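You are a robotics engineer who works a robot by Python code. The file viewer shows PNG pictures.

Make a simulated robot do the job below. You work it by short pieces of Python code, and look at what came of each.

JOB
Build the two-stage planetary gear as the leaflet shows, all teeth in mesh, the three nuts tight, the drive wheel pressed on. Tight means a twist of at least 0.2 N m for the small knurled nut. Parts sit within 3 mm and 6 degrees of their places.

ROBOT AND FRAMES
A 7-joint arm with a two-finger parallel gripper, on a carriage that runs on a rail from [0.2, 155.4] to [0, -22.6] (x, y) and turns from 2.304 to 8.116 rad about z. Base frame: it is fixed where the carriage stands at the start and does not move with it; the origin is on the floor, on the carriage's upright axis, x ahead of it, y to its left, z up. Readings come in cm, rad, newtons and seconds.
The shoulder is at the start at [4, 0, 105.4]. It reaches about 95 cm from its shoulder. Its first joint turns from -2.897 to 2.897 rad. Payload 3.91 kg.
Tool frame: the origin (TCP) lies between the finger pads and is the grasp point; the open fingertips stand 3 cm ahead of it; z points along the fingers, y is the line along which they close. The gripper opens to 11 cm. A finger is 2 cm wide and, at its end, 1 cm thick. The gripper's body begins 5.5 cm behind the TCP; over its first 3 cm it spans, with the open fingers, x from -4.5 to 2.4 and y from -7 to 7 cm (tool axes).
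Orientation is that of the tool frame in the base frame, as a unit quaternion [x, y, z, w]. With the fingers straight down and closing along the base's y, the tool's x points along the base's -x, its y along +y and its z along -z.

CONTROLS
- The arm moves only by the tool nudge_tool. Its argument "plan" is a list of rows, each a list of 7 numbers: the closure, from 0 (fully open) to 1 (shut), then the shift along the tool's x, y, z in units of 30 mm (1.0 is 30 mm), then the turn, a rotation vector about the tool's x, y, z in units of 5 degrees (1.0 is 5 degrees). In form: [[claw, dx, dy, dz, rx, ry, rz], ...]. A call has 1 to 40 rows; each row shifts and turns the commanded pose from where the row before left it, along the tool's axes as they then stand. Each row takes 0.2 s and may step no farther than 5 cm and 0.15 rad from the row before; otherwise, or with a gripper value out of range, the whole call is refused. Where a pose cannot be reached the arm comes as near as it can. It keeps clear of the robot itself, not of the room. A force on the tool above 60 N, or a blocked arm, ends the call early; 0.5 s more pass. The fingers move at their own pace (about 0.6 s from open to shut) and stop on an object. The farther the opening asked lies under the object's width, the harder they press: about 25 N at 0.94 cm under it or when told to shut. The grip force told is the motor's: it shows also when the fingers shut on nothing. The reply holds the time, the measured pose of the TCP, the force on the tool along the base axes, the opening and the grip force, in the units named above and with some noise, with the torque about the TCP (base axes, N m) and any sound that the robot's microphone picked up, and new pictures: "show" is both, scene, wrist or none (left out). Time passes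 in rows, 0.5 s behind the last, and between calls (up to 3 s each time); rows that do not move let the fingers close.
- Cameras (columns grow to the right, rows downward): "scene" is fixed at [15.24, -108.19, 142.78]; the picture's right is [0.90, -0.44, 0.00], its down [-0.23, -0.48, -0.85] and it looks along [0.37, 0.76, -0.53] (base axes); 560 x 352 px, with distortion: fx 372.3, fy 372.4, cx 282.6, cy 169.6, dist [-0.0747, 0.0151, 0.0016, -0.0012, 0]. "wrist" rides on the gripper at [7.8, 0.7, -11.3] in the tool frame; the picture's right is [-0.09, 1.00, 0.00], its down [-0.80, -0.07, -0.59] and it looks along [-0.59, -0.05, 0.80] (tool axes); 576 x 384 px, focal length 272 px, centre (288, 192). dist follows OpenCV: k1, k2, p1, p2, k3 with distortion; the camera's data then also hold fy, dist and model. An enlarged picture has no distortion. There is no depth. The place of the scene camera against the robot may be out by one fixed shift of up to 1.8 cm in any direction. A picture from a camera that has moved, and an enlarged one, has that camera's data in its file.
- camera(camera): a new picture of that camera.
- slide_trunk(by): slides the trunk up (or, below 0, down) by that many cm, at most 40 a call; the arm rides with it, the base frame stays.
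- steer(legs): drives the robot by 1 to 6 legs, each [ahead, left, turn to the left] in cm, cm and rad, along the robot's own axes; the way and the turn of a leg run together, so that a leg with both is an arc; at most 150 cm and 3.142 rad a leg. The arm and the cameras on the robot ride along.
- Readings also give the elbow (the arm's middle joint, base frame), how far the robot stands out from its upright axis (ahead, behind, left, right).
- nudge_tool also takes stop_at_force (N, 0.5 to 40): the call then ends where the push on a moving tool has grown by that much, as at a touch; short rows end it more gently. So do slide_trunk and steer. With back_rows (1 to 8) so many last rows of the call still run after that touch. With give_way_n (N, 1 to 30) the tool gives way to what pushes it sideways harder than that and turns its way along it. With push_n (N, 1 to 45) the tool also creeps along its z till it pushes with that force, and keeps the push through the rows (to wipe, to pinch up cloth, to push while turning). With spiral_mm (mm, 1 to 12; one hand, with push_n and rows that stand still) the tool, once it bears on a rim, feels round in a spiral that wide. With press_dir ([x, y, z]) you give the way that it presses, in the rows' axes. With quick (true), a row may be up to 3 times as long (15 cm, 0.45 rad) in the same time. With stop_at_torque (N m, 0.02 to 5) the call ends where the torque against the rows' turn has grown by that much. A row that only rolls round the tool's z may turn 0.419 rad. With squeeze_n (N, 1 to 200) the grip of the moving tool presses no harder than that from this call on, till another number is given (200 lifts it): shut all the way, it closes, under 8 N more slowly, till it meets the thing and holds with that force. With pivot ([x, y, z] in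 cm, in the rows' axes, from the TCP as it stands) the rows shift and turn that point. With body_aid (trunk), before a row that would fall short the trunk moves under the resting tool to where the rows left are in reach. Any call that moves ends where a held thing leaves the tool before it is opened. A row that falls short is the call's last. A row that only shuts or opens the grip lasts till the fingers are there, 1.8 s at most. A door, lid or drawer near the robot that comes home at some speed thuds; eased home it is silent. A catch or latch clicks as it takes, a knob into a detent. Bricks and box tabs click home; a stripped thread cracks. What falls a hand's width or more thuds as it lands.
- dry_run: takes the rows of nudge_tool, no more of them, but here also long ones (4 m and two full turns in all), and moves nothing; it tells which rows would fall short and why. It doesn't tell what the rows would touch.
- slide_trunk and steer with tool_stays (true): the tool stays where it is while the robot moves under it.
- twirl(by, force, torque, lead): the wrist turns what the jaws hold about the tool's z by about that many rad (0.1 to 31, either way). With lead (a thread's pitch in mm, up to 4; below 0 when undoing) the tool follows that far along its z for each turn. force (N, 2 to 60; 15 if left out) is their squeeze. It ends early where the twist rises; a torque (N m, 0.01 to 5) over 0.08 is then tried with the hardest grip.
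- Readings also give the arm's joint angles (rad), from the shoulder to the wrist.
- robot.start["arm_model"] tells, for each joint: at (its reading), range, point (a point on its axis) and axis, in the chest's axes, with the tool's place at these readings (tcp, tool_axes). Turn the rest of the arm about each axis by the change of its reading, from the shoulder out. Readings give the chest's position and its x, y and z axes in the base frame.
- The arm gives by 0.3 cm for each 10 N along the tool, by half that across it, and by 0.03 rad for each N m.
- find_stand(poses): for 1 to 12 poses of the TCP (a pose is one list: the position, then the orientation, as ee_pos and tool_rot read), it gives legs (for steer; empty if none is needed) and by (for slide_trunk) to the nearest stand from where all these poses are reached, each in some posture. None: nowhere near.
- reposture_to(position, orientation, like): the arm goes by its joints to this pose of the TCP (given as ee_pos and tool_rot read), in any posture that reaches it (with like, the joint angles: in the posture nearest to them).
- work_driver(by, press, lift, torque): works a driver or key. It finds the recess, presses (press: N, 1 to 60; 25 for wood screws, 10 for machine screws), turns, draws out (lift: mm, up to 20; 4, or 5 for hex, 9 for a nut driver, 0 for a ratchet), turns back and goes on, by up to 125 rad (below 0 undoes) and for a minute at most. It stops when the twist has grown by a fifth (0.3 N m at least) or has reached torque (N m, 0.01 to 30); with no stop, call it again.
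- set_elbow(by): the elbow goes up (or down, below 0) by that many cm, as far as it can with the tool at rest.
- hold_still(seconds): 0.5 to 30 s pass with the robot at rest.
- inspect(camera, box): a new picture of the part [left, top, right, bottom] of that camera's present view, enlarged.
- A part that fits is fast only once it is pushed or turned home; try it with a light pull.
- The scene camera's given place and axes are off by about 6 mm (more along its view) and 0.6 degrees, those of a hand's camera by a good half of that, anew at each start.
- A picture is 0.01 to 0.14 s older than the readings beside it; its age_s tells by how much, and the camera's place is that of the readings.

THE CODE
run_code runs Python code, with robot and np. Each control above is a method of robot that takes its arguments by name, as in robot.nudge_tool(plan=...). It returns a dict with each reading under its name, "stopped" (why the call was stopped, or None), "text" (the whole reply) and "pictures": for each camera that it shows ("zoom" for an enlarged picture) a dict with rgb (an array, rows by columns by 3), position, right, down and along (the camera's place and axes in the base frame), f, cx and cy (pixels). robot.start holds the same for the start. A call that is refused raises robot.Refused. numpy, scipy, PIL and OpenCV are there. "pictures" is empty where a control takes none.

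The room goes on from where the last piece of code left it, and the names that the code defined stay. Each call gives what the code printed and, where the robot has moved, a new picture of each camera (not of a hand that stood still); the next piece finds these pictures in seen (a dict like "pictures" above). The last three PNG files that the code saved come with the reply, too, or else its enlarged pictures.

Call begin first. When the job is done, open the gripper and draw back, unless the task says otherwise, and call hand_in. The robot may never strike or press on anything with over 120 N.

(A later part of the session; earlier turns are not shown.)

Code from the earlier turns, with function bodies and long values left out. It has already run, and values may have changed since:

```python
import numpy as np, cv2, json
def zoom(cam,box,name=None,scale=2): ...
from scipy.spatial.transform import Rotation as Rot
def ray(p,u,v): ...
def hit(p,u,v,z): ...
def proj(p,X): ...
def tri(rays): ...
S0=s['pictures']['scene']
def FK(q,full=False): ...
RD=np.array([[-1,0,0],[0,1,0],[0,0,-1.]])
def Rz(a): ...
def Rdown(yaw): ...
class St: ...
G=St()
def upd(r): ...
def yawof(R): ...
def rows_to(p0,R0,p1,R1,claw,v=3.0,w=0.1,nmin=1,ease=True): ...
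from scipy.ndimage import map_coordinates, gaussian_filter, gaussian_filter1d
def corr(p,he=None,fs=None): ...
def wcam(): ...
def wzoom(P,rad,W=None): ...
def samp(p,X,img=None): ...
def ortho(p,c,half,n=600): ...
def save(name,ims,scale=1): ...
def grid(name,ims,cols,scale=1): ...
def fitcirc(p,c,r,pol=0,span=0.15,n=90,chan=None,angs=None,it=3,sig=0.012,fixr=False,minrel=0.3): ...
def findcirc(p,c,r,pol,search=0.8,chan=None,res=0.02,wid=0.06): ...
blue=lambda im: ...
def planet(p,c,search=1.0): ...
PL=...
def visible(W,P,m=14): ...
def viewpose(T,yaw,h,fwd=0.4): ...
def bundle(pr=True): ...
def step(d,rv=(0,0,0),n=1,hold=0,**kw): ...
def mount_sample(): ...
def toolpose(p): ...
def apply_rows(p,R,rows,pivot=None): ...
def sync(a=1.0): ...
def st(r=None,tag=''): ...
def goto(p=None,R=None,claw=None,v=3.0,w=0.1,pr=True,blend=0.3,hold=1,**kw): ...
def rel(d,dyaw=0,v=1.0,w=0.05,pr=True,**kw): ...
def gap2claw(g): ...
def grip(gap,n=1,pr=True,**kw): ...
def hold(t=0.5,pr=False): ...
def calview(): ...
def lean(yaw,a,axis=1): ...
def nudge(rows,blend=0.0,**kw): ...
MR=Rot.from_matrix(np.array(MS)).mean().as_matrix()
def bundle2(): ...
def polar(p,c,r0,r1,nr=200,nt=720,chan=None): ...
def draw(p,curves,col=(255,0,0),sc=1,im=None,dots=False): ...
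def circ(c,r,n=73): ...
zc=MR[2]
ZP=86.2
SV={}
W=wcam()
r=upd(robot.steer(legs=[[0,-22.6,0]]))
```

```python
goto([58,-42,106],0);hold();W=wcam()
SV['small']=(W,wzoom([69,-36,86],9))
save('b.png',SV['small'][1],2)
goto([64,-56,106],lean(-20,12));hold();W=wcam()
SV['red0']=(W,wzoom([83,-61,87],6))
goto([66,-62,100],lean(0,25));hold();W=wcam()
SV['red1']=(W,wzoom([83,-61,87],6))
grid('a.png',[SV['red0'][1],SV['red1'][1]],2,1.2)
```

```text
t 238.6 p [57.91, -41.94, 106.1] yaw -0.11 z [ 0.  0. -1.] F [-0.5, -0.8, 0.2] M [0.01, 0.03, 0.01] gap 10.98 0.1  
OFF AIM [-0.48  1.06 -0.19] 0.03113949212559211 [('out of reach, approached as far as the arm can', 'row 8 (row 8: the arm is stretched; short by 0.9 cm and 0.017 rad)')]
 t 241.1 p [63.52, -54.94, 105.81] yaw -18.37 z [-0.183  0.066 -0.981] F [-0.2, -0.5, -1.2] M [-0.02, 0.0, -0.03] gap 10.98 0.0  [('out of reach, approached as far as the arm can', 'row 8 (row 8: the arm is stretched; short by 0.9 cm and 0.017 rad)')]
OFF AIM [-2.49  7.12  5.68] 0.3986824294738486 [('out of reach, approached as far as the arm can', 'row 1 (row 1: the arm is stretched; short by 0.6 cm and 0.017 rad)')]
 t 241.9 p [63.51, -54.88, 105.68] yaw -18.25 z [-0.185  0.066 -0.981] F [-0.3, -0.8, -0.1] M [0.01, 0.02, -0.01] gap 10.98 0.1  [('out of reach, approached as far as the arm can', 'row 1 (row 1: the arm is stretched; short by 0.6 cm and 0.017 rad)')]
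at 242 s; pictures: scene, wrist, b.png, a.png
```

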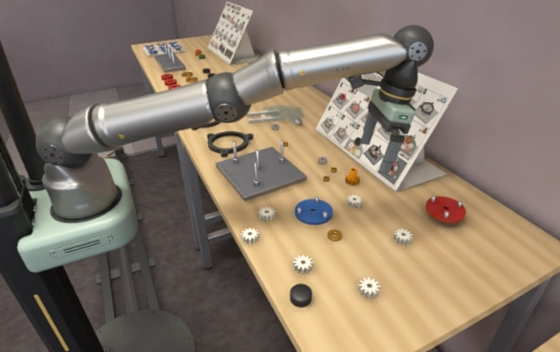

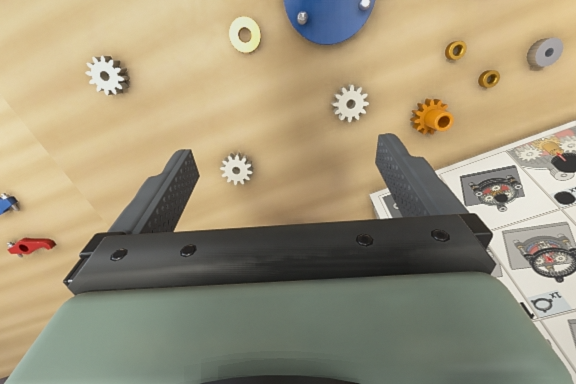

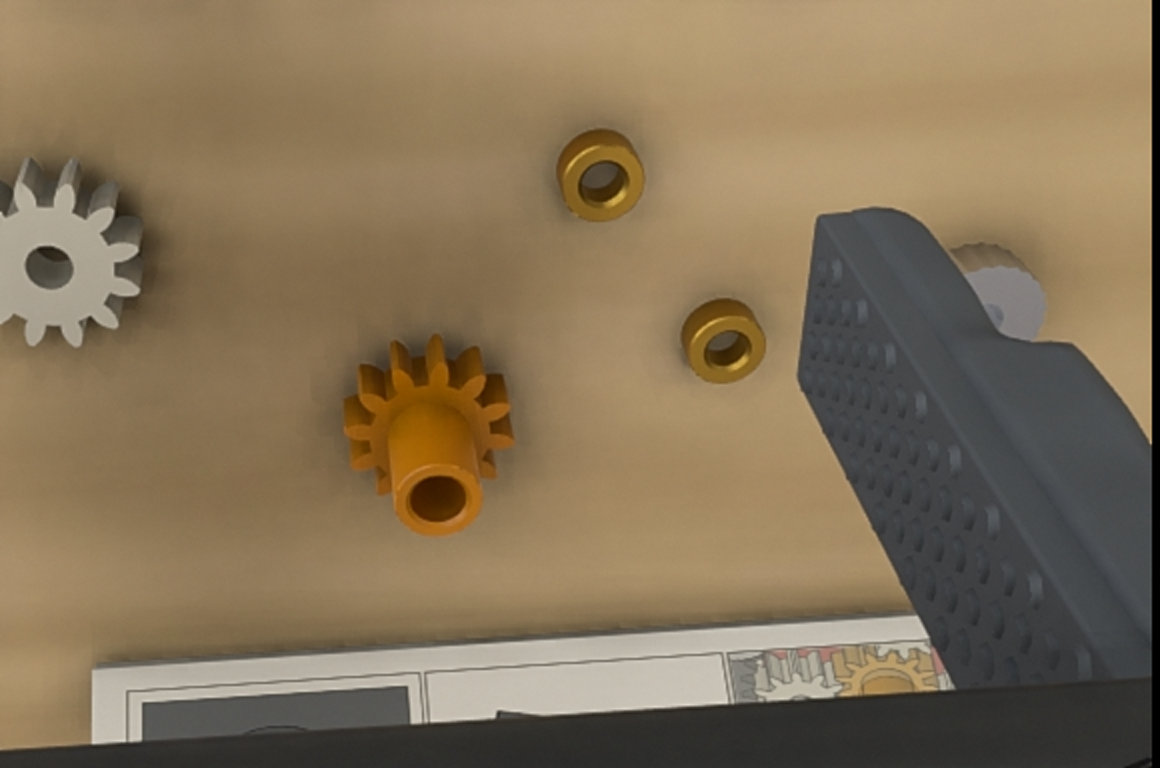

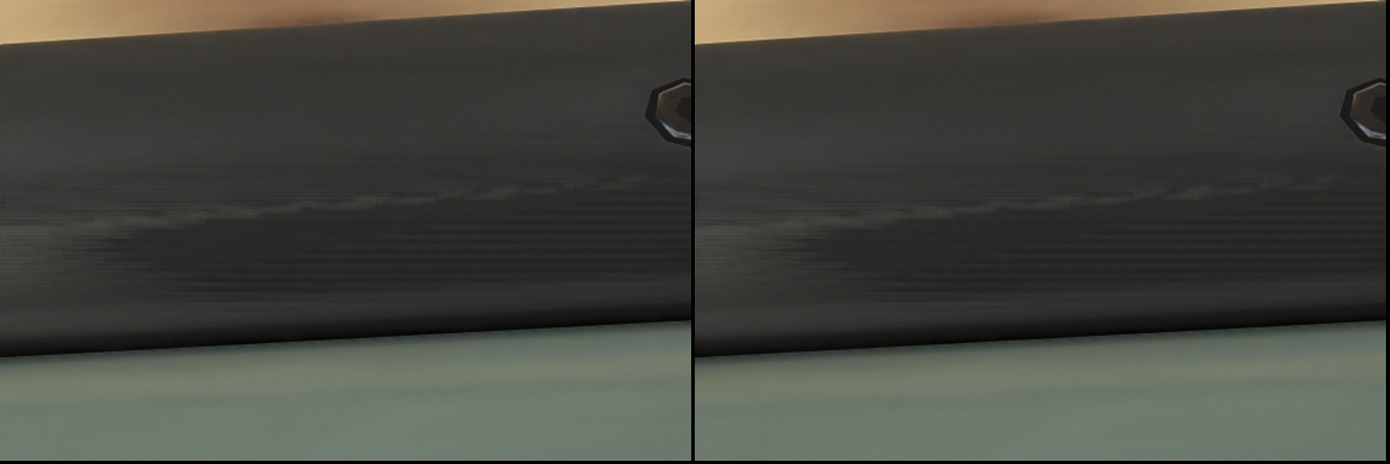

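```python
goto([58,-50,104],-20)
goto([66,-58,102],lean(-10,-15));hold();W=wcam()
SV['red0']=(W,wzoom([83,-61,87],6))
goto([73,-63,98],lean(0,-30));hold();W=wcam()
SV['red1']=(W,wzoom([83,-61,87],6))
grid('a.png',[SV['red0'][1],SV['red1'][1]],2,1.2)
```

```text
t 243.9 p [57.82, -50.18, 103.99] yaw -20.15 z [-0.007 -0.003 -1.   ] F [0.4, 0.0, -0.2] M [0.01, -0.04, -0.01] gap 10.98 0.0  
 t 245.7 p [65.95, -58.0, 102.1] yaw -10.33 z [ 0.255 -0.043 -0.966] F [-0.3, -0.3, 0.2] M [-0.03, -0.02, -0.03] gap 10.98 0.0  
 t 248.0 p [73.0, -63.25, 98.05] yaw -0.22 z [ 0.5   -0.003 -0.866] F [-0.2, -1.1, -0.2] M [0.01, -0.02, 0.0] gap 10.98 0.1
at 248 s; pictures: scene, wrist, a.png
```

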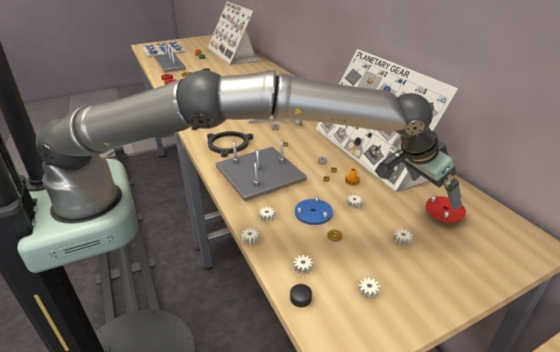

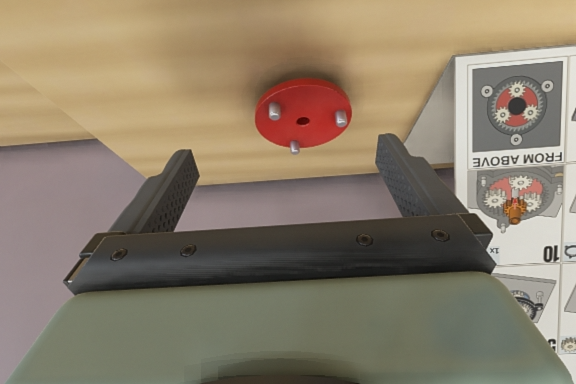

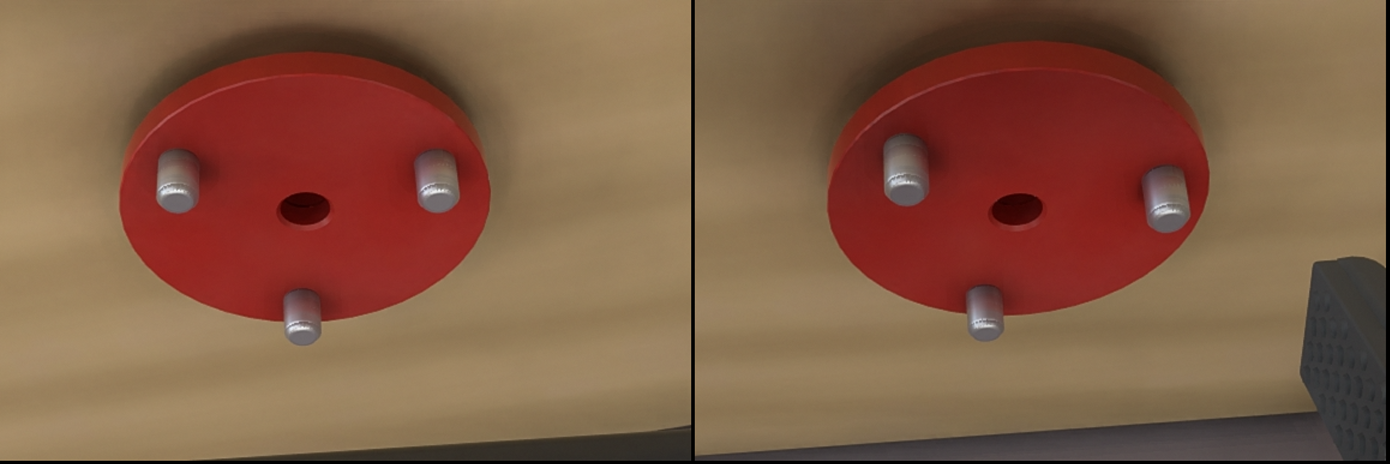

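```python
A,B=SV['red0'][1],SV['red1'][1]
def px(u,v,col=0,row=0,s=1.2,w=579,h=387): return (u/s-col*w+0.0,v/s-row*h+0.0)
for nm,a,b in [('hole',(304,210),(1016,211)),('pinL',(178,203),(907,196)),('pinR',(438,203),(1168,223)),('pinF',(303,338),(986,334))]:
    print(nm,tri([ray(A,*px(*a)),ray(B,*px(*b,1))]))
red=lambda im: im[...,0]-im[...,1]
for Z in (A,B):
    for z in (86.8,87,87.2):
        c=hit(Z,*(px(304,210) if Z is A else px(1016,211,1)),z)
        f=fitcirc(Z,c,4.6,0,0.3,chan=lambda im:im[...,0]);print(z,f['c'],f['r'],f['inl'])
goto([60,-50,104],0)
PV=[]
for yaw in (0,-90,-170,-130,-45,40):
    goto(viewpose([49,-23.8,88],yaw,15,0.42),yaw,pr=False);hold();W=wcam();PV.append((W,wzoom([49,-23.8,88],10)))
grid('a.png',[p[1] for p in PV],3,0.9)
```

```text
hole (array([ 81.047, -61.664,  87.852]), [np.float64(0.016328580725713675), np.float64(0.01632858072571068)])
pinL (array([ 78.492, -64.023,  89.218]), [np.float64(0.01436856942984233), np.float64(0.014368569429833729)])
pinR (array([ 80.331, -58.269,  89.106]), [np.float64(0.02188295414947783), np.float64(0.021882954149486575)])
pinF (array([ 84.502, -62.641,  89.093]), [np.float64(0.03997552691092079), np.float64(0.039975526910905175)])
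86.8 [ 82.246 -61.923  86.8  ] 4.767481315817162 0.6
87 [ 82.028 -61.87   87.   ] 4.728742405311466 0.6111111111111112
87.2 [ 81.81  -61.816  87.2  ] 4.689191847713548 0.6111111111111112
86.8 [ 82.431 -61.579  86.8  ] 4.78990802184964 0.5888888888888889
87 [ 82.175 -61.587  87.   ] 4.734888895325855 0.5888888888888889
87.2 [ 81.919 -61.594  87.2  ] 4.6798954389660805 0.5888888888888889
 t 250.7 p [59.89, -49.86, 103.98] yaw -0.11 z [ 0.004 -0.002 -1.   ] F [0.1, 1.0, 0.0] M [0.0, -0.01, 0.01] gap 10.98 0.1
at 274 s; pictures: scene, wrist, a.png
```

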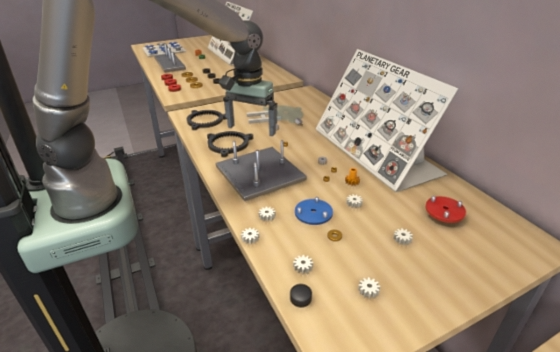

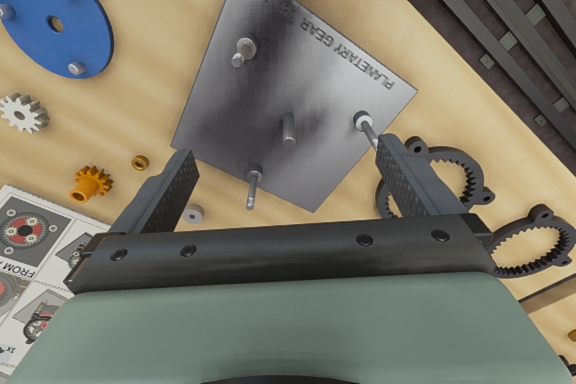

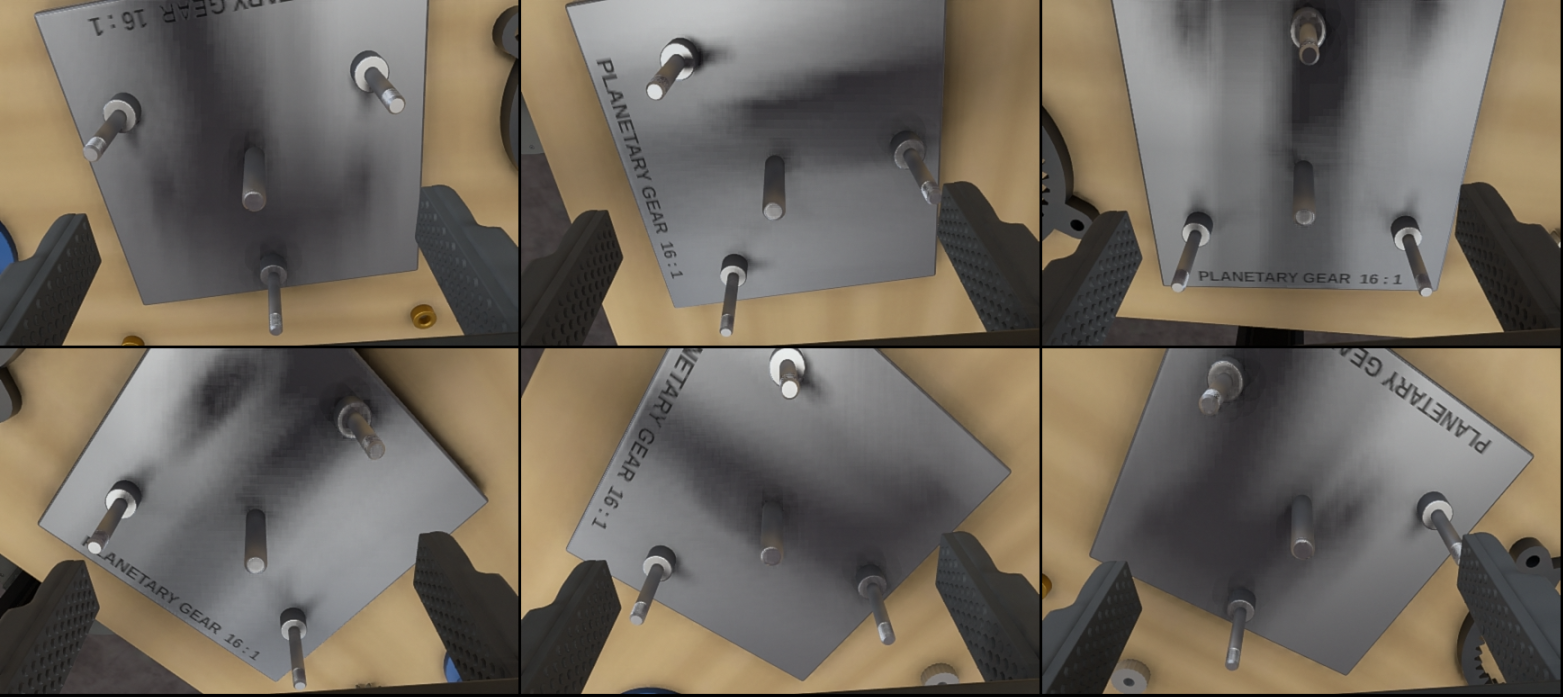

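```python
clk={0:dict(S=(254,201),A=(91,154),B=(397,105),C=(276,329),cA=(119,116),cB=(371,74),cC=(273,273),mm=(37,12),pm=(145,304),pp=(417,269)),
1:dict(S=(773,211),B=(655,91),A=(726,331),cB=(678,62),cA=(733,271),cC=(908,151),mp=(567,4),mm=(674,307),pm=(935,275)),
2:dict(S=(1305,216),B=(1178,286),A=(1426,290),C=(1311,56),cB=(1197,233),cA=(1407,236),cC=(1309,31),mp=(1163,286),mm=(1438,290)),
3:dict(S=(255,565),B=(95,547),A=(300,684),C=(376,451),cB=(122,502),cA=(293,628),cC=(354,418),mp=(39,524),mm=(276,680),pm=(487,499)),
4:dict(S=(771,555),B=(790,388),A=(637,618),C=(887,637),cA=(658,566),cC=(872,584),mm=(566,550),pm=(804,680),pp=(1011,471)),
5:dict(S=(1303,549),A=(1209,404),C=(1232,664),cA=(1225,383),cC=(1240,608),cB=(1436,514),pm=(1091,555),pp=(1347,674),mp=(1533,456))}
BP={}
for n in ['S','A','B','C','cA','cB','cC','mm','mp','pm','pp']:
    X,e=tri([ray(PV[k][1],*px(*clk[k][n],k%3,k//3,0.9)) for k in clk if n in clk[k]]);BP[n]=X;print(n,X,np.array(e))
for n in 'ABC': d=BP[n]-BP['S'];print(n,np.hypot(*d[:2]),np.degrees(np.arctan2(d[1],d[0])))
ims=[wzoom(BP[n],1.5) for n in ['S','A','cA','C']]
grid('a.png',ims,2,1.2)
```

```text
S [ 48.577 -23.992  92.529] [0.029 0.065 0.034 0.115 0.04  0.075]
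A [ 45.203 -31.002  93.427] [0.061 0.053 0.063 0.072 0.018 0.059]
B [ 44.235 -17.525  93.522] [0.011 0.059 0.033 0.068 0.051]
C [ 56.285 -23.46   93.431] [0.008 0.02  0.03  0.045 0.087]
cA [ 45.219 -30.966  87.686] [0.165 0.24  0.057 0.133 0.072 0.157]
cB [ 44.249 -17.555  87.778] [0.005 0.024 0.013 0.063 0.076]
cC [ 56.373 -23.449  87.555] [0.042 0.124 0.086 0.056 0.025 0.145]
mm [ 40.195 -34.522  86.28 ] [0.122 0.033 0.077 0.035 0.118]
mp [ 38.854 -14.766  86.395] [0.137 0.103 0.079 0.097]
pm [ 59.21  -33.124  86.293] [0.036 0.068 0.108 0.061 0.036]
pp [ 57.752 -13.43   86.321] [0.007 0.009 0.017]
A 7.778758653681432 -115.70219486576659
B 7.790031267056986 123.87644423928576
C 7.726633865102742 3.954350272664257
at 274 s; pictures: a.png
```

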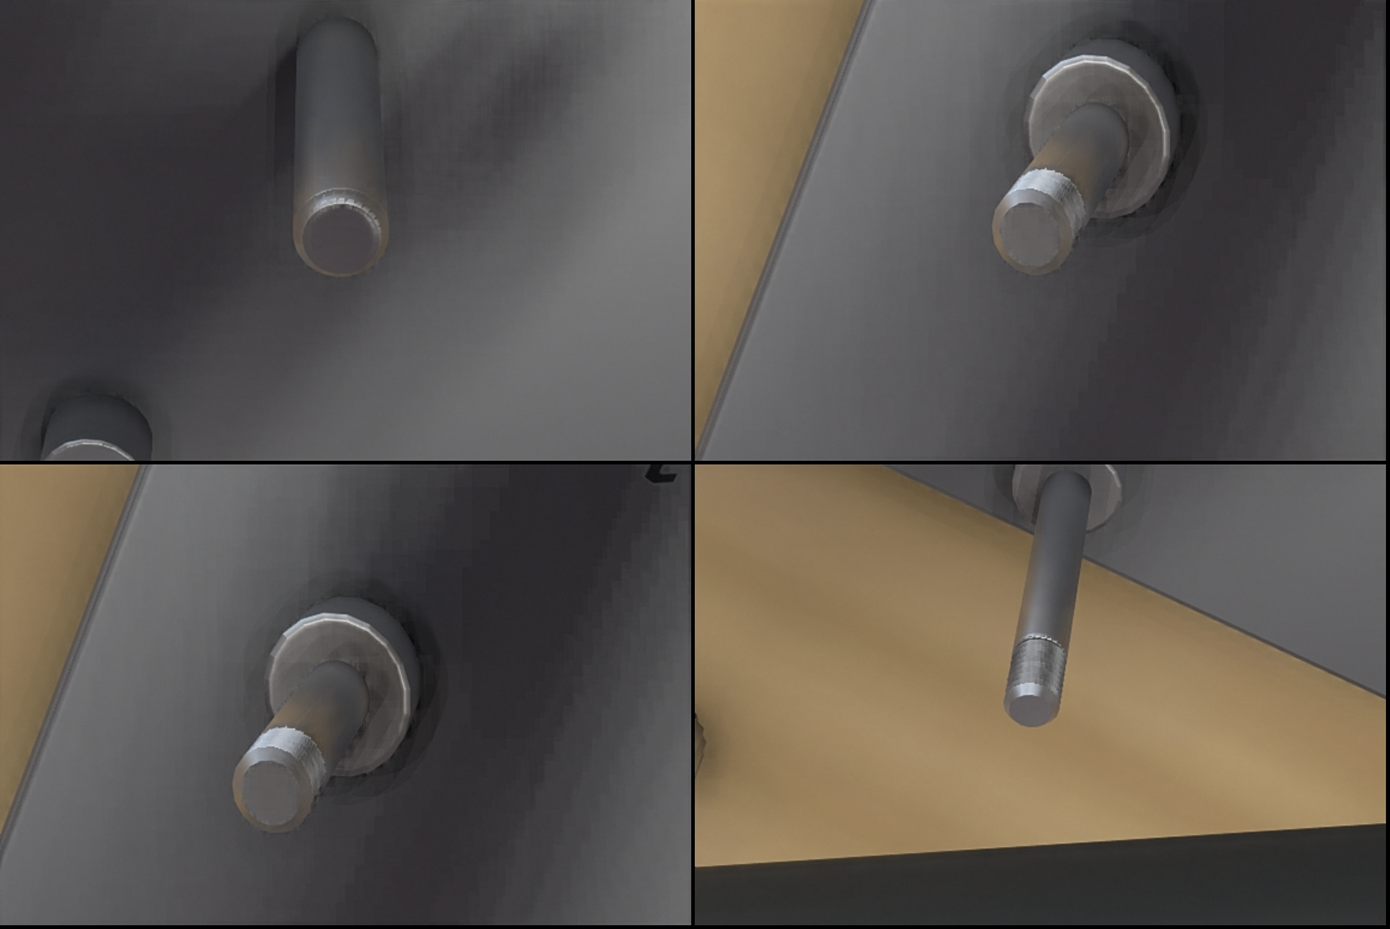

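```python
def CIRC(c,r,n=48,a0=0,a1=360,R=None):
    th=np.radians(np.linspace(a0,a1,n,endpoint=False)+(a1-a0)/n/2)
    e=np.stack([np.cos(th),np.sin(th),0*th],1);t=np.stack([-np.sin(th),np.cos(th),0*th],1)
    if R is not None: e=e@R.T;t=t@R.T
    return np.hstack([np.array(c)+r*e,t])
def LINE(a,b,n=20):
    a=np.array(a,float);b=np.array(b,float);s=(np.arange(n)+0.5)/n
    return np.hstack([a+np.outer(s,b-a),np.tile((b-a)/np.linalg.norm(b-a),(n,1))])
def SIL(p,c,r,z0,z1,n=10):
    d=np.array(p['position'][:2])-np.array(c[:2]);L=np.linalg.norm(d)
    if L<r*1.3: L=r*1.3
    a=np.arctan2(d[1],d[0]);b=np.arccos(r/L);o=[]
    for s_ in (1,-1):
        q=np.array(c[:2])+r*np.array([np.cos(a+s_*b),np.sin(a+s_*b)]);o.append(LINE([*q,z0],[*q,z1],n))
    return np.vstack(o)
def camaz(p,c):
    d=np.array(p['position'][:2])-np.array(c[:2]);return np.degrees(np.arctan2(d[1],d[0]))
def gripmask(p,P):
    # True where a point is not hidden by the gripper's body
    X=P-p['position'];al=X@p['along'];u=(X@p['right'])/al*271.9+288;v=(X@p['down'])/al*271.9+192
    return (al>1)&((v<234-(u-104)*23/353)|(u<60)|(u>500))
def efit(items,x0,sd,rng=0.25,pr=False,sig=1.2,tol=0.02,coarse=True,nit=3):
    # items: list of (picture, fn(x,picture)->N x 6); sd: prior spread of each parameter
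    x0=np.array(x0,float);sd=np.array(sd,float);x=x0.copy();npar=len(x)
    for it in range(nit):
        R_=rng if it==0 else min(rng,0.07)
        ts=np.arange(-R_-0.03,R_+0.03,0.004);GS=[];JS=[];info=[]
        for p,fn in items:
            M=fn(x,p);P=M[:,:3];uv=proj(p,P);t=proj(p,P+M[:,3:6]*0.01)-uv;t/=np.linalg.norm(t,axis=1)[:,None]+1e-12
            nrm=np.stack([t[:,1],-t[:,0]],1);sc=p['f']/((P-p['position'])@p['along'])
            h,w=p['rgb'].shape[:2]
            ok=(uv[:,0]>4)&(uv[:,0]<w-4)&(uv[:,1]>4)&(uv[:,1]<h-4)
            if 'raw' in p: ok&=gripmask(p,P)
            if M.shape[1]>6: ok&=M[:,6]>0
            if not ok.any(): info.append((p,uv[ok],nrm[ok],sc[ok]));continue
            J=np.stack([((proj(p,fn(x+np.eye(npar)[k]*sd[k]*0.01,p)[:,:3])-uv)*nrm).sum(1)/sc/(sd[k]*0.01) for k in range(npar)],1)[ok]
            uv,nrm,sc,t=uv[ok],nrm[ok],sc[ok],t[ok]
            if '_f' not in p: p['_f']=cv2.GaussianBlur(np.sqrt(p['rgb'].astype(np.float32)+4)*16,(0,0),0.7)
            I=0
            for o in (-1.2,0,1.2):
                Q=uv[:,None,:]+nrm[:,None,:]*(ts[None,:]*sc[:,None])[...,None]+t[:,None,:]*o-0.5
                I=I+np.stack([map_coordinates(p['_f'][...,c],[Q[...,1],Q[...,0]],order=1,mode='nearest') for c in range(3)],-1)/3
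            s_=max(0.7/np.median(sc)/0.004,1.0)
            g=np.linalg.norm(gaussian_filter1d(I,s_,axis=1,order=1,mode='nearest'),axis=2)/(0.004*sc[:,None])
            GS.append(g);JS.append(J);info.append((p,uv,nrm,sc))
        g=np.vstack(GS);J=np.vstack(JS);N=len(g);ar=np.arange(N)
        pk=(g>=np.roll(g,1,1))&(g>np.roll(g,-1,1))&(g>1.2);pk[:,0]=pk[:,-1]=False
        wgt=np.where(pk,g/(g+4.0),0)
        d=np.zeros(npar)
        if it==0 and coarse:
            rs=np.random.RandomState(0)
            from scipy.ndimage import maximum_filter1d
            cands=[np.zeros(npar)];spread=sd.copy()
            for wd,ns in ((0.05,4000),(0.03,2500),(0.015,2500)):
                S=np.zeros_like(wgt)
                for k in range(-int(2.5*wd/0.004),int(2.5*wd/0.004)+1): S=np.maximum(S,np.roll(wgt,k,1)*np.exp(-0.5*(k*0.004/wd)**2))
                D=np.vstack([np.array(cands)]+[c+rs.randn(ns//len(cands),npar)*spread for c in cands])
                idx=np.clip(np.rint((D@J.T-ts[0])/0.004).astype(int),0,len(ts)-1)
                scr=S[ar[None,:],idx].sum(1)-0.5*((D/sd)**2).sum(1)*0.5
                cands=list(D[np.argsort(-scr)[:8]]);spread=spread*0.3
            d=cands[0]
        for k,s_ in enumerate((0.025,0.018,0.012,0.01,0.01)):
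            pr_=J@d;q=wgt*np.exp(-0.5*((ts[None,:]-pr_[:,None])/s_)**2);j=q.argmax(1);w=q[ar,j];tt=ts[j]
            A=(J*w[:,None]).T@J/0.01**2/4+np.diag(1/sd**2);b=(J*w[:,None]).T@tt/0.01**2/4-(x-x0)/sd**2
            d=np.linalg.solve(A,b)
        x=x+d;e=tt-J@d;inl=(np.abs(e)<tol)&(wgt[ar,j]>0.2)
    out=dict(x=x,sd=np.sqrt(np.diag(np.linalg.inv(A))),inl=inl.mean(),n=N,items=items,per=[])
    k=0
    for p,uv,nrm,sc in info: out['per'].append((int(inl[k:k+len(uv)].sum()),len(uv)));k+=len(uv)
    if pr: print('fit',x,'sd',out['sd'],'inl %.2f'%out['inl'],out['per'])
    return out
def show(out,name,cols=3,scale=1,extra=None):
    ims=[];pics=[]
    for p,fn in out['items']:
        k=[i for i,q in enumerate(pics) if q is p]
        if not k: pics.append(p);ims.append(p['rgb'].copy());k=[len(pics)-1]
        M=fn(out['x'],p)
        if M.shape[1]>6: M=M[M[:,6]>0]
        if len(M): draw(p,[M[:,:3]],(255,0,0),1,ims[k[0]],dots=True)
    if name: grid(name,ims,min(cols,len(ims)),scale)
    return ims
Z=[corr(z['raw']) for z in ims]
f=efit([(Z[0],lambda x,p:CIRC([x[0],x[1],92.5],x[2]))],[48.58,-23.99,0.48],[.1,.1,.03],pr=True);i1=show(f,None)
f=efit([(Z[0],lambda x,p:np.vstack([CIRC([x[0],x[1],92.5],x[2]),SIL(p,x,x[3],88,92,20)]))],[*f['x'],0.6],[.1,.1,.03,.03],pr=True);i1=show(f,None)
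f=efit([(Z[1],lambda x,p:np.vstack([CIRC([x[0],x[1],93.45],x[2]),SIL(p,x,x[3],88.5,92,20)]))],[45.2,-31,.3,0.4],[.1,.1,.03,.03],pr=True);i2=show(f,None)
f=efit([(Z[3],lambda x,p:np.vstack([CIRC([x[0],x[1],93.45],x[2]),SIL(p,x,x[3],88.5,92,20)]))],[56.3,-23.45,.3,0.4],[.1,.1,.03,.03],pr=True);i3=show(f,None)
grid('a.png',i1+i2+i3,3,0.9)
```

```text
fit [ 48.708 -23.974   0.498] sd [0.007 0.006 0.005] inl 0.88 [(42, 48)]
fit [ 48.699 -24.001   0.476   0.601] sd [0.005 0.004 0.004 0.004] inl 0.98 [(86, 88)]
fit [ 45.257 -31.048   0.394   0.399] sd [0.005 0.003 0.003 0.004] inl 0.94 [(83, 88)]
fit [ 56.442 -23.465   0.392   0.398] sd [0.006 0.004 0.004 0.004] inl 0.97 [(85, 88)]
at 274 s; pictures: a.png
```

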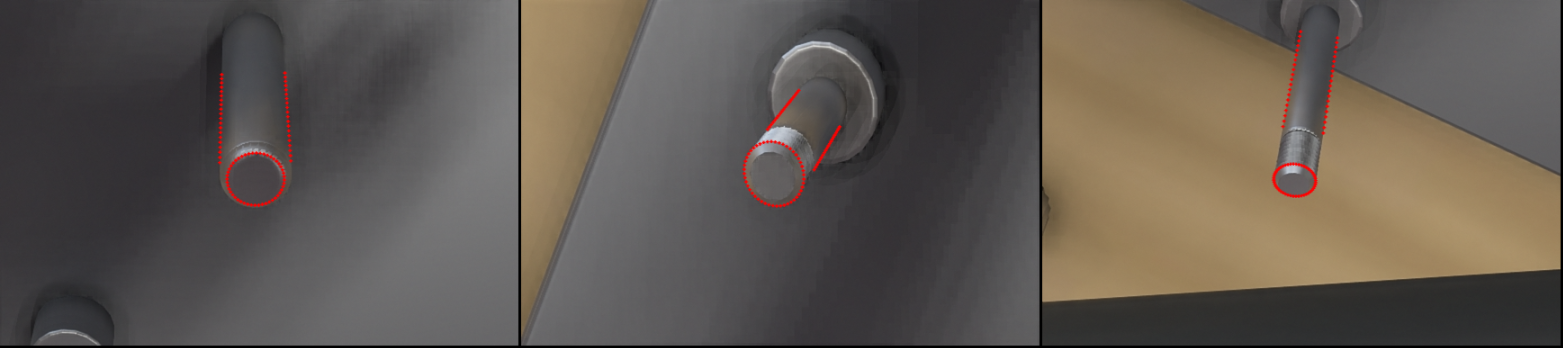

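```python
def pol(r,a,z=0): return np.array([r*np.cos(np.radians(a)),r*np.sin(np.radians(a)),z])
def postM(p,c,zt,zlow,r=0.4,ch=0.1,n=32):
    return np.vstack([CIRC([c[0],c[1],zt],r-ch,n),CIRC([c[0],c[1],zt-ch],r,n//2,camaz(p,c)-90,camaz(p,c)+90),SIL(p,c,r,zlow,zt-ch-0.05,10)])
def plateG(x,p,k):
    c=np.array([x[0],x[1],0])+x[12+3*k:15+3*k];yaw=x[2];R,zp,zs,zpl,h1,h2,h3,zc,rc=x[3:12];dz=c[2];o=[]
    for i in range(3):
        q=c+pol(R,yaw+120*i);o+=[postM(p,q,zp+dz,89+dz),CIRC([q[0],q[1],zc+dz],rc,24,camaz(p,q)-120,camaz(p,q)+120)]
    o.append(postM(p,c,zs+dz,87+dz,0.6,0.12))
    K=[c+Rz(yaw)@np.array(v)+[0,0,zpl] for v in [(-h1,-h3,0),(h2,-h3,0),(h2,h3,0),(-h1,h3,0)]]
    for i in range(4): o.append(LINE(K[i],K[(i+1)%4],30))
    return np.vstack(o)
x0=[48.58,-23.99,4.05,7.77,93.45,92.52,86.28,9.1,9.95,9.9,87.7,1.0]+[0]*18
sd=[.03,.03,.2,.03,.05,.05,.05,.05,.05,.05,.07,.04]+[.05]*18
# first per view offsets
xs=np.array(x0,float)
for k in range(6):
    def fn(y,p,k=k):
        x=xs.copy();x[12+3*k:15+3*k]=y;return plateG(x,p,k)
    xs[12+3*k:15+3*k]=efit([(PV[k][1],fn)],[0,0,0],[.08,.08,.08],pr=True)['x']
f=efit([(PV[k][1],(lambda x,p,k=k:plateG(x,p,k))) for k in range(6)],xs,sd,rng=0.12,pr=True,nit=4)
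show(f,'a.png',3,0.9);print(f['x'][12:].reshape(6,3).mean(0))
```

```text
fit [-0.002 -0.024  0.187] sd [0.004 0.003 0.008] inl 0.48 [(209, 435)]
fit [0.07  0.069 0.171] sd [0.003 0.004 0.008] inl 0.43 [(184, 430)]
fit [-0.056  0.05  -0.058] sd [0.006 0.002 0.01 ] inl 0.39 [(168, 431)]
fit [-0.038  0.047  0.324] sd [0.003 0.004 0.008] inl 0.43 [(182, 424)]
fit [ 0.069 -0.093  0.127] sd [0.004 0.005 0.008] inl 0.43 [(184, 432)]
fit [0.104 0.03  0.13 ] sd [0.004 0.004 0.007] inl 0.34 [(151, 440)]
fit [ 48.585 -23.982   4.137   7.766  93.432  92.563  86.288   9.149   9.931   9.93   87.478   0.992  -0.014  -0.029   0.218   0.071   0.072   0.205  -0.048
   0.041  -0.155  -0.029   0.037   0.262   0.022  -0.052   0.205   0.157   0.034   0.067] sd [0.017 0.017 0.009 0.007 0.02  0.022 0.025 0.009 0.01  0.01  0.026 0.004 0.02  0.017 0.019 0.017 0.019 0.019 0.021 0.017 0.02  0.019 0.018 0.019 0.018 0.018
 0.019 0.019 0.019 0.019] inl 0.53 [(277, 434), (254, 430), (188, 431), (229, 427), (261, 430), (171, 440)]
[0.027 0.017 0.134]
at 274 s; pictures: a.png
```

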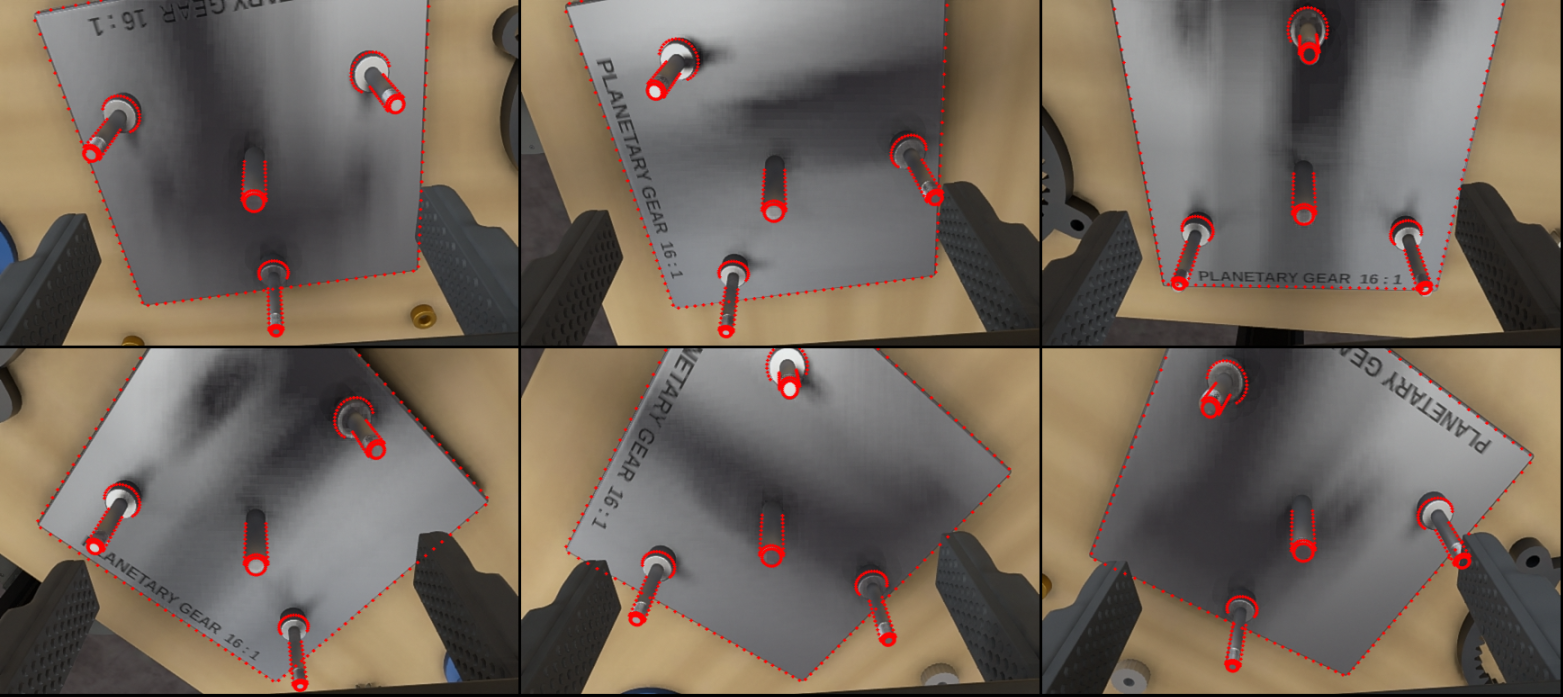

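```python
PC=np.array([48.6,-23.98]);PYAW=4.1;RP=7.78;ZPOST=93.52;ZSH=92.65;ZPL=86.3
Pw=hit(S0,334,235,85.3);print(Pw)
goto([50,-45,102],4,claw=gap2claw(6),pr=False)
goto([Pw[0],Pw[1],93],4);hold();W=wcam()
z=wzoom(Pw,3)
c=findcirc(z,Pw,1.7,0,1.0,chan=blue,wid=0.1)
f=efit([(z,lambda x,p:np.vstack([CIRC([x[0],x[1],85+x[2]],x[3]),CIRC([x[0],x[1],85+x[2]],x[4],32),CIRC([x[0],x[1],85],x[3],16,camaz(p,x)-70,camaz(p,x)+70)]))],[c[0],c[1],0.3,1.7,0.7],[.1,.1,.08,.15,.08],rng=0.4,pr=True)
grid('a.png',[z]+show(f,None),2,1.2)
```

```text
[ 53.899 -55.966  85.3  ]
 t 277.8 p [53.97, -55.98, 92.97] yaw 4.13 z [ 0.002 -0.002 -1.   ] F [0.2, -0.8, -0.5] M [-0.05, 0.02, 0.01] gap 5.96 0.1  
fit [ 53.853 -55.804   0.283   1.696   0.636] sd [0.013 0.004 0.032 0.006 0.005] inl 0.90 [(86, 96)]
at 278 s; pictures: scene, wrist, a.png
```

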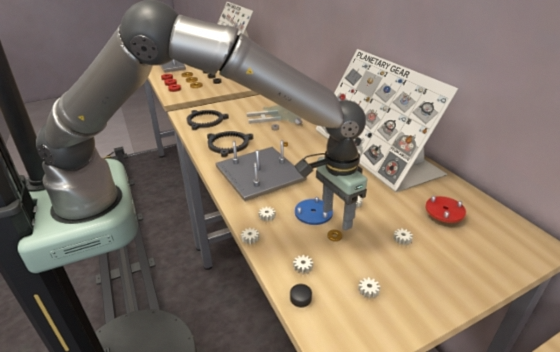

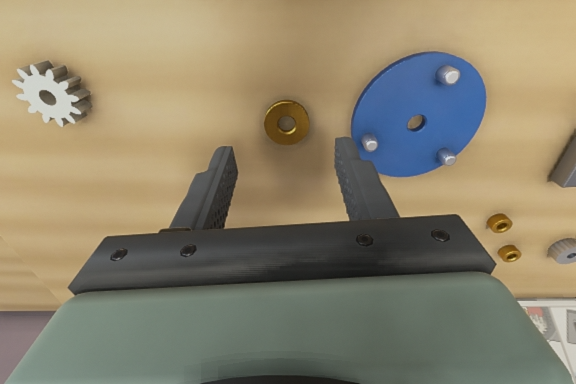

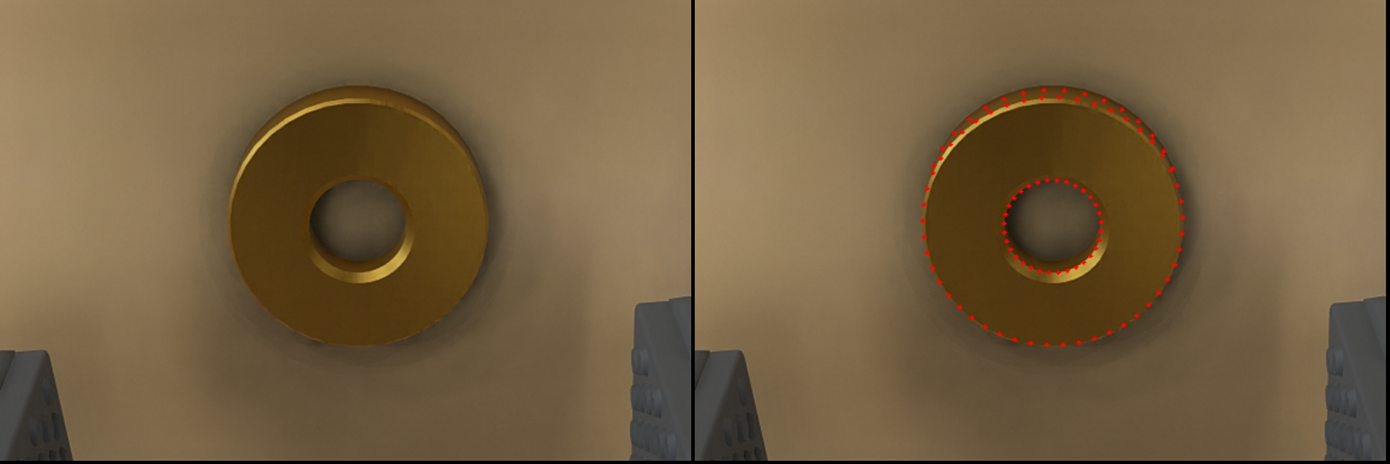

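```python
c=f['x'][:2]
goto([c[0],c[1],89.2],4,claw=gap2claw(4.6),v=1.5,blend=0.3)
hold();W=wcam();z=wzoom([c[0],c[1],85.3],3)
def washerM(x,p): # x,y,ztop
    return np.vstack([CIRC([x[0],x[1],x[2]-0.05],1.7,48),CIRC([x[0],x[1],x[2]],0.72,24),CIRC([x[0],x[1],x[2]-0.09],0.635,24)])
f=efit([(z,washerM)],[c[0],c[1],85.4],[.1,.1,.05],rng=0.3,pr=True)
tp,tR=toolpose(z);e=f['x'][:2]-tp[:2];print('off',e)
if f['inl']>0.5 and np.linalg.norm(e)<0.5:
    goto([G.cp[0]+e[0],G.cp[1]+e[1],88.0],v=0.3,blend=0,stop_at_force=4)
    grip(2.2);hold(0.5,True)
    W=wcam();z0=wzoom([c[0],c[1],85.3],3)
    rel([0,0,3]);hold();W=wcam();z1=wzoom(G.p-[0,0,2.6],3)
    grid('a.png',[z0,z1],2,1.2)
```

```text
t 279.5 p [53.89, -55.67, 89.34] yaw 4.01 z [ 0.002 -0.004 -1.   ] F [0.6, -1.1, 0.3] M [-0.02, -0.03, 0.0] gap 4.55 0.0  
fit [ 54.005 -55.816  85.426] sd [0.014 0.004 0.027] inl 0.93 [(89, 96)]
off [-0.004 -0.07 ]
 t 281.8 p [53.79, -55.73, 88.1] yaw 4.01 z [ 0.002 -0.004 -1.   ] F [0.4, 0.5, 2.0] M [0.09, 0.02, -0.01] gap 4.55 0.0  
 t 282.4 p [53.79, -55.71, 88.1] yaw 4.01 z [ 0.002 -0.002 -1.   ] F [0.73, 0.26, 1.1] M [0.03, 0.0, -0.05] gap 3.2 24.8  
 t 282.9 p [53.78, -55.72, 88.1] yaw 4.01 z [ 0.002 -0.002 -1.   ] F [0.15, 0.52, -0.05] M [0.04, 0.01, -0.01] gap 3.2 25.4  
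 t 284.3 p [53.85, -55.92, 90.95] yaw 4.13 z [ 0.002 -0.004 -1.   ] F [-0.7, -0.7, -0.1] M [0.02, 0.01, -0.04] gap 3.2 24.9
at 285 s; pictures: scene, wrist, a.png
```

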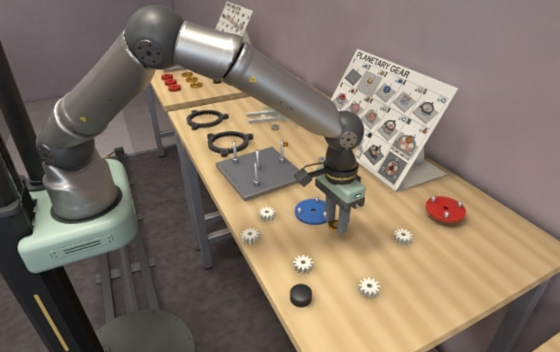

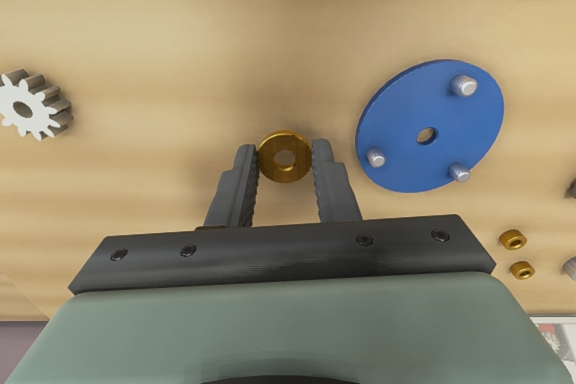

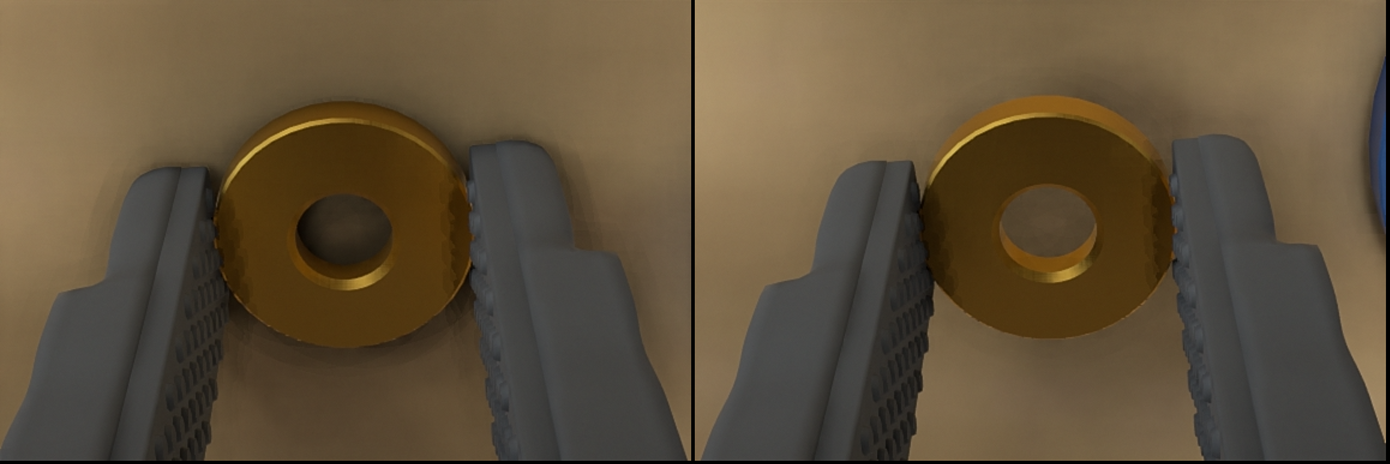

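```python
def tpic(p):
    # the same picture with the tool at the origin, pointing down at yaw 0
    tp,tR=toolpose(p);T=RD@tR.T;q={k:v for k,v in p.items()}
    q['position']=T@(p['position']-tp)
    for k in ('right','down','along'): q[k]=T@p[k]
    return q
def t2w(X,p):
    tp,tR=toolpose(p);return tp+tR@RD.T@np.array(X)
def w2t(X,p):
    tp,tR=toolpose(p);return RD@tR.T@(np.array(X)-tp)
def place(M,c,tilt=(0,0),yaw=0):
    R=Rot.from_rotvec(np.radians([tilt[0],tilt[1],0])).as_matrix()@Rz(yaw);M=M.copy()
    M[:,:3]=M[:,:3]@R.T+np.array(c[:3]);M[:,3:6]=M[:,3:6]@R.T;return M
def washerT(x,p):
    a=camaz(p,x)
    return place(np.vstack([CIRC([0,0,-0.05],1.7,30,a-80,a+80),CIRC([0,0,0],1.65,48),CIRC([0,0,0],0.72,24),CIRC([0,0,-0.09],0.635,24),CIRC([0,0,x[5]],1.7,24,a-60,a+60)]),x,x[3:5])
f=efit([(tpic(z1),washerT)],[0,0,-2.65,0,0,-0.4],[.1,.05,.1,1,2,.05],rng=0.3,pr=True);HW=f['x']
ims=show(f,None)
def plateM(x,p,which='ABCS',zlow=89):
    c=np.array([x[0],x[1],0]);dz=x[2];o=[]
    for i,n in enumerate('CBA'):
        if n in which: o.append(postM(p,c+pol(RP,x[3]+120*i),ZPOST+dz,zlow+dz))
    if 'S' in which: o.append(postM(p,c,ZSH+dz,zlow+dz,0.6,0.12))
    return np.vstack(o)
def postpos(n,x=None):
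    x=[PC[0],PC[1],0,PYAW] if x is None else x
    if n=='S': return np.array([x[0],x[1],ZSH+x[2]])
    return np.array([x[0],x[1],ZPOST+x[2]])+pol(RP,x[3]+120*'CBA'.index(n))
def locplate(which='ABCS',zlow=89,pr=True,sdz=0.08):
    W=G.W;items=[]
    for n in which:
        P=postpos(n)
        if gripmask(W,P[None])[0] and 0<proj(W,P)[0][0]<576 and 0<proj(W,P)[0][1]<384:
            items.append((wzoom(P-[0,0,0.8],2.0),lambda x,p,n=n:plateM(x,p,n,zlow)))
    return efit(items,[PC[0],PC[1],0,PYAW],[.1,.1,sdz,.15],rng=0.35,pr=pr)
goto([None,None,99.5]);goto([PC[0],PC[1],98.5],4);hold();W=wcam()
f=locplate();grid('a.png',ims+show(f,None),3,0.9)
```

```text
fit [-0.034  0.003 -2.566 -0.135  0.193 -0.508] sd [0.021 0.004 0.039 0.468 0.465 0.019] inl 0.91 [(137, 150)]
 t 286.2 p [53.93, -55.95, 99.51] yaw 4.13 z [ 0.002 -0.004 -1.   ] F [0.0, -1.0, -0.8] M [-0.02, 0.0, -0.02] gap 3.2 25.6  
 t 289.1 p [48.49, -24.0, 98.59] yaw 4.01 z [-0.004  0.004 -1.   ] F [-0.1, -0.2, 0.0] M [-0.01, -0.02, 0.0] gap 3.2 25.3  
fit [ 48.616 -23.949   0.009   4.208] sd [0.003 0.003 0.009 0.024] inl 0.79 [(68, 68), (67, 68), (26, 68)]
at 290 s; pictures: scene, wrist, a.png
```

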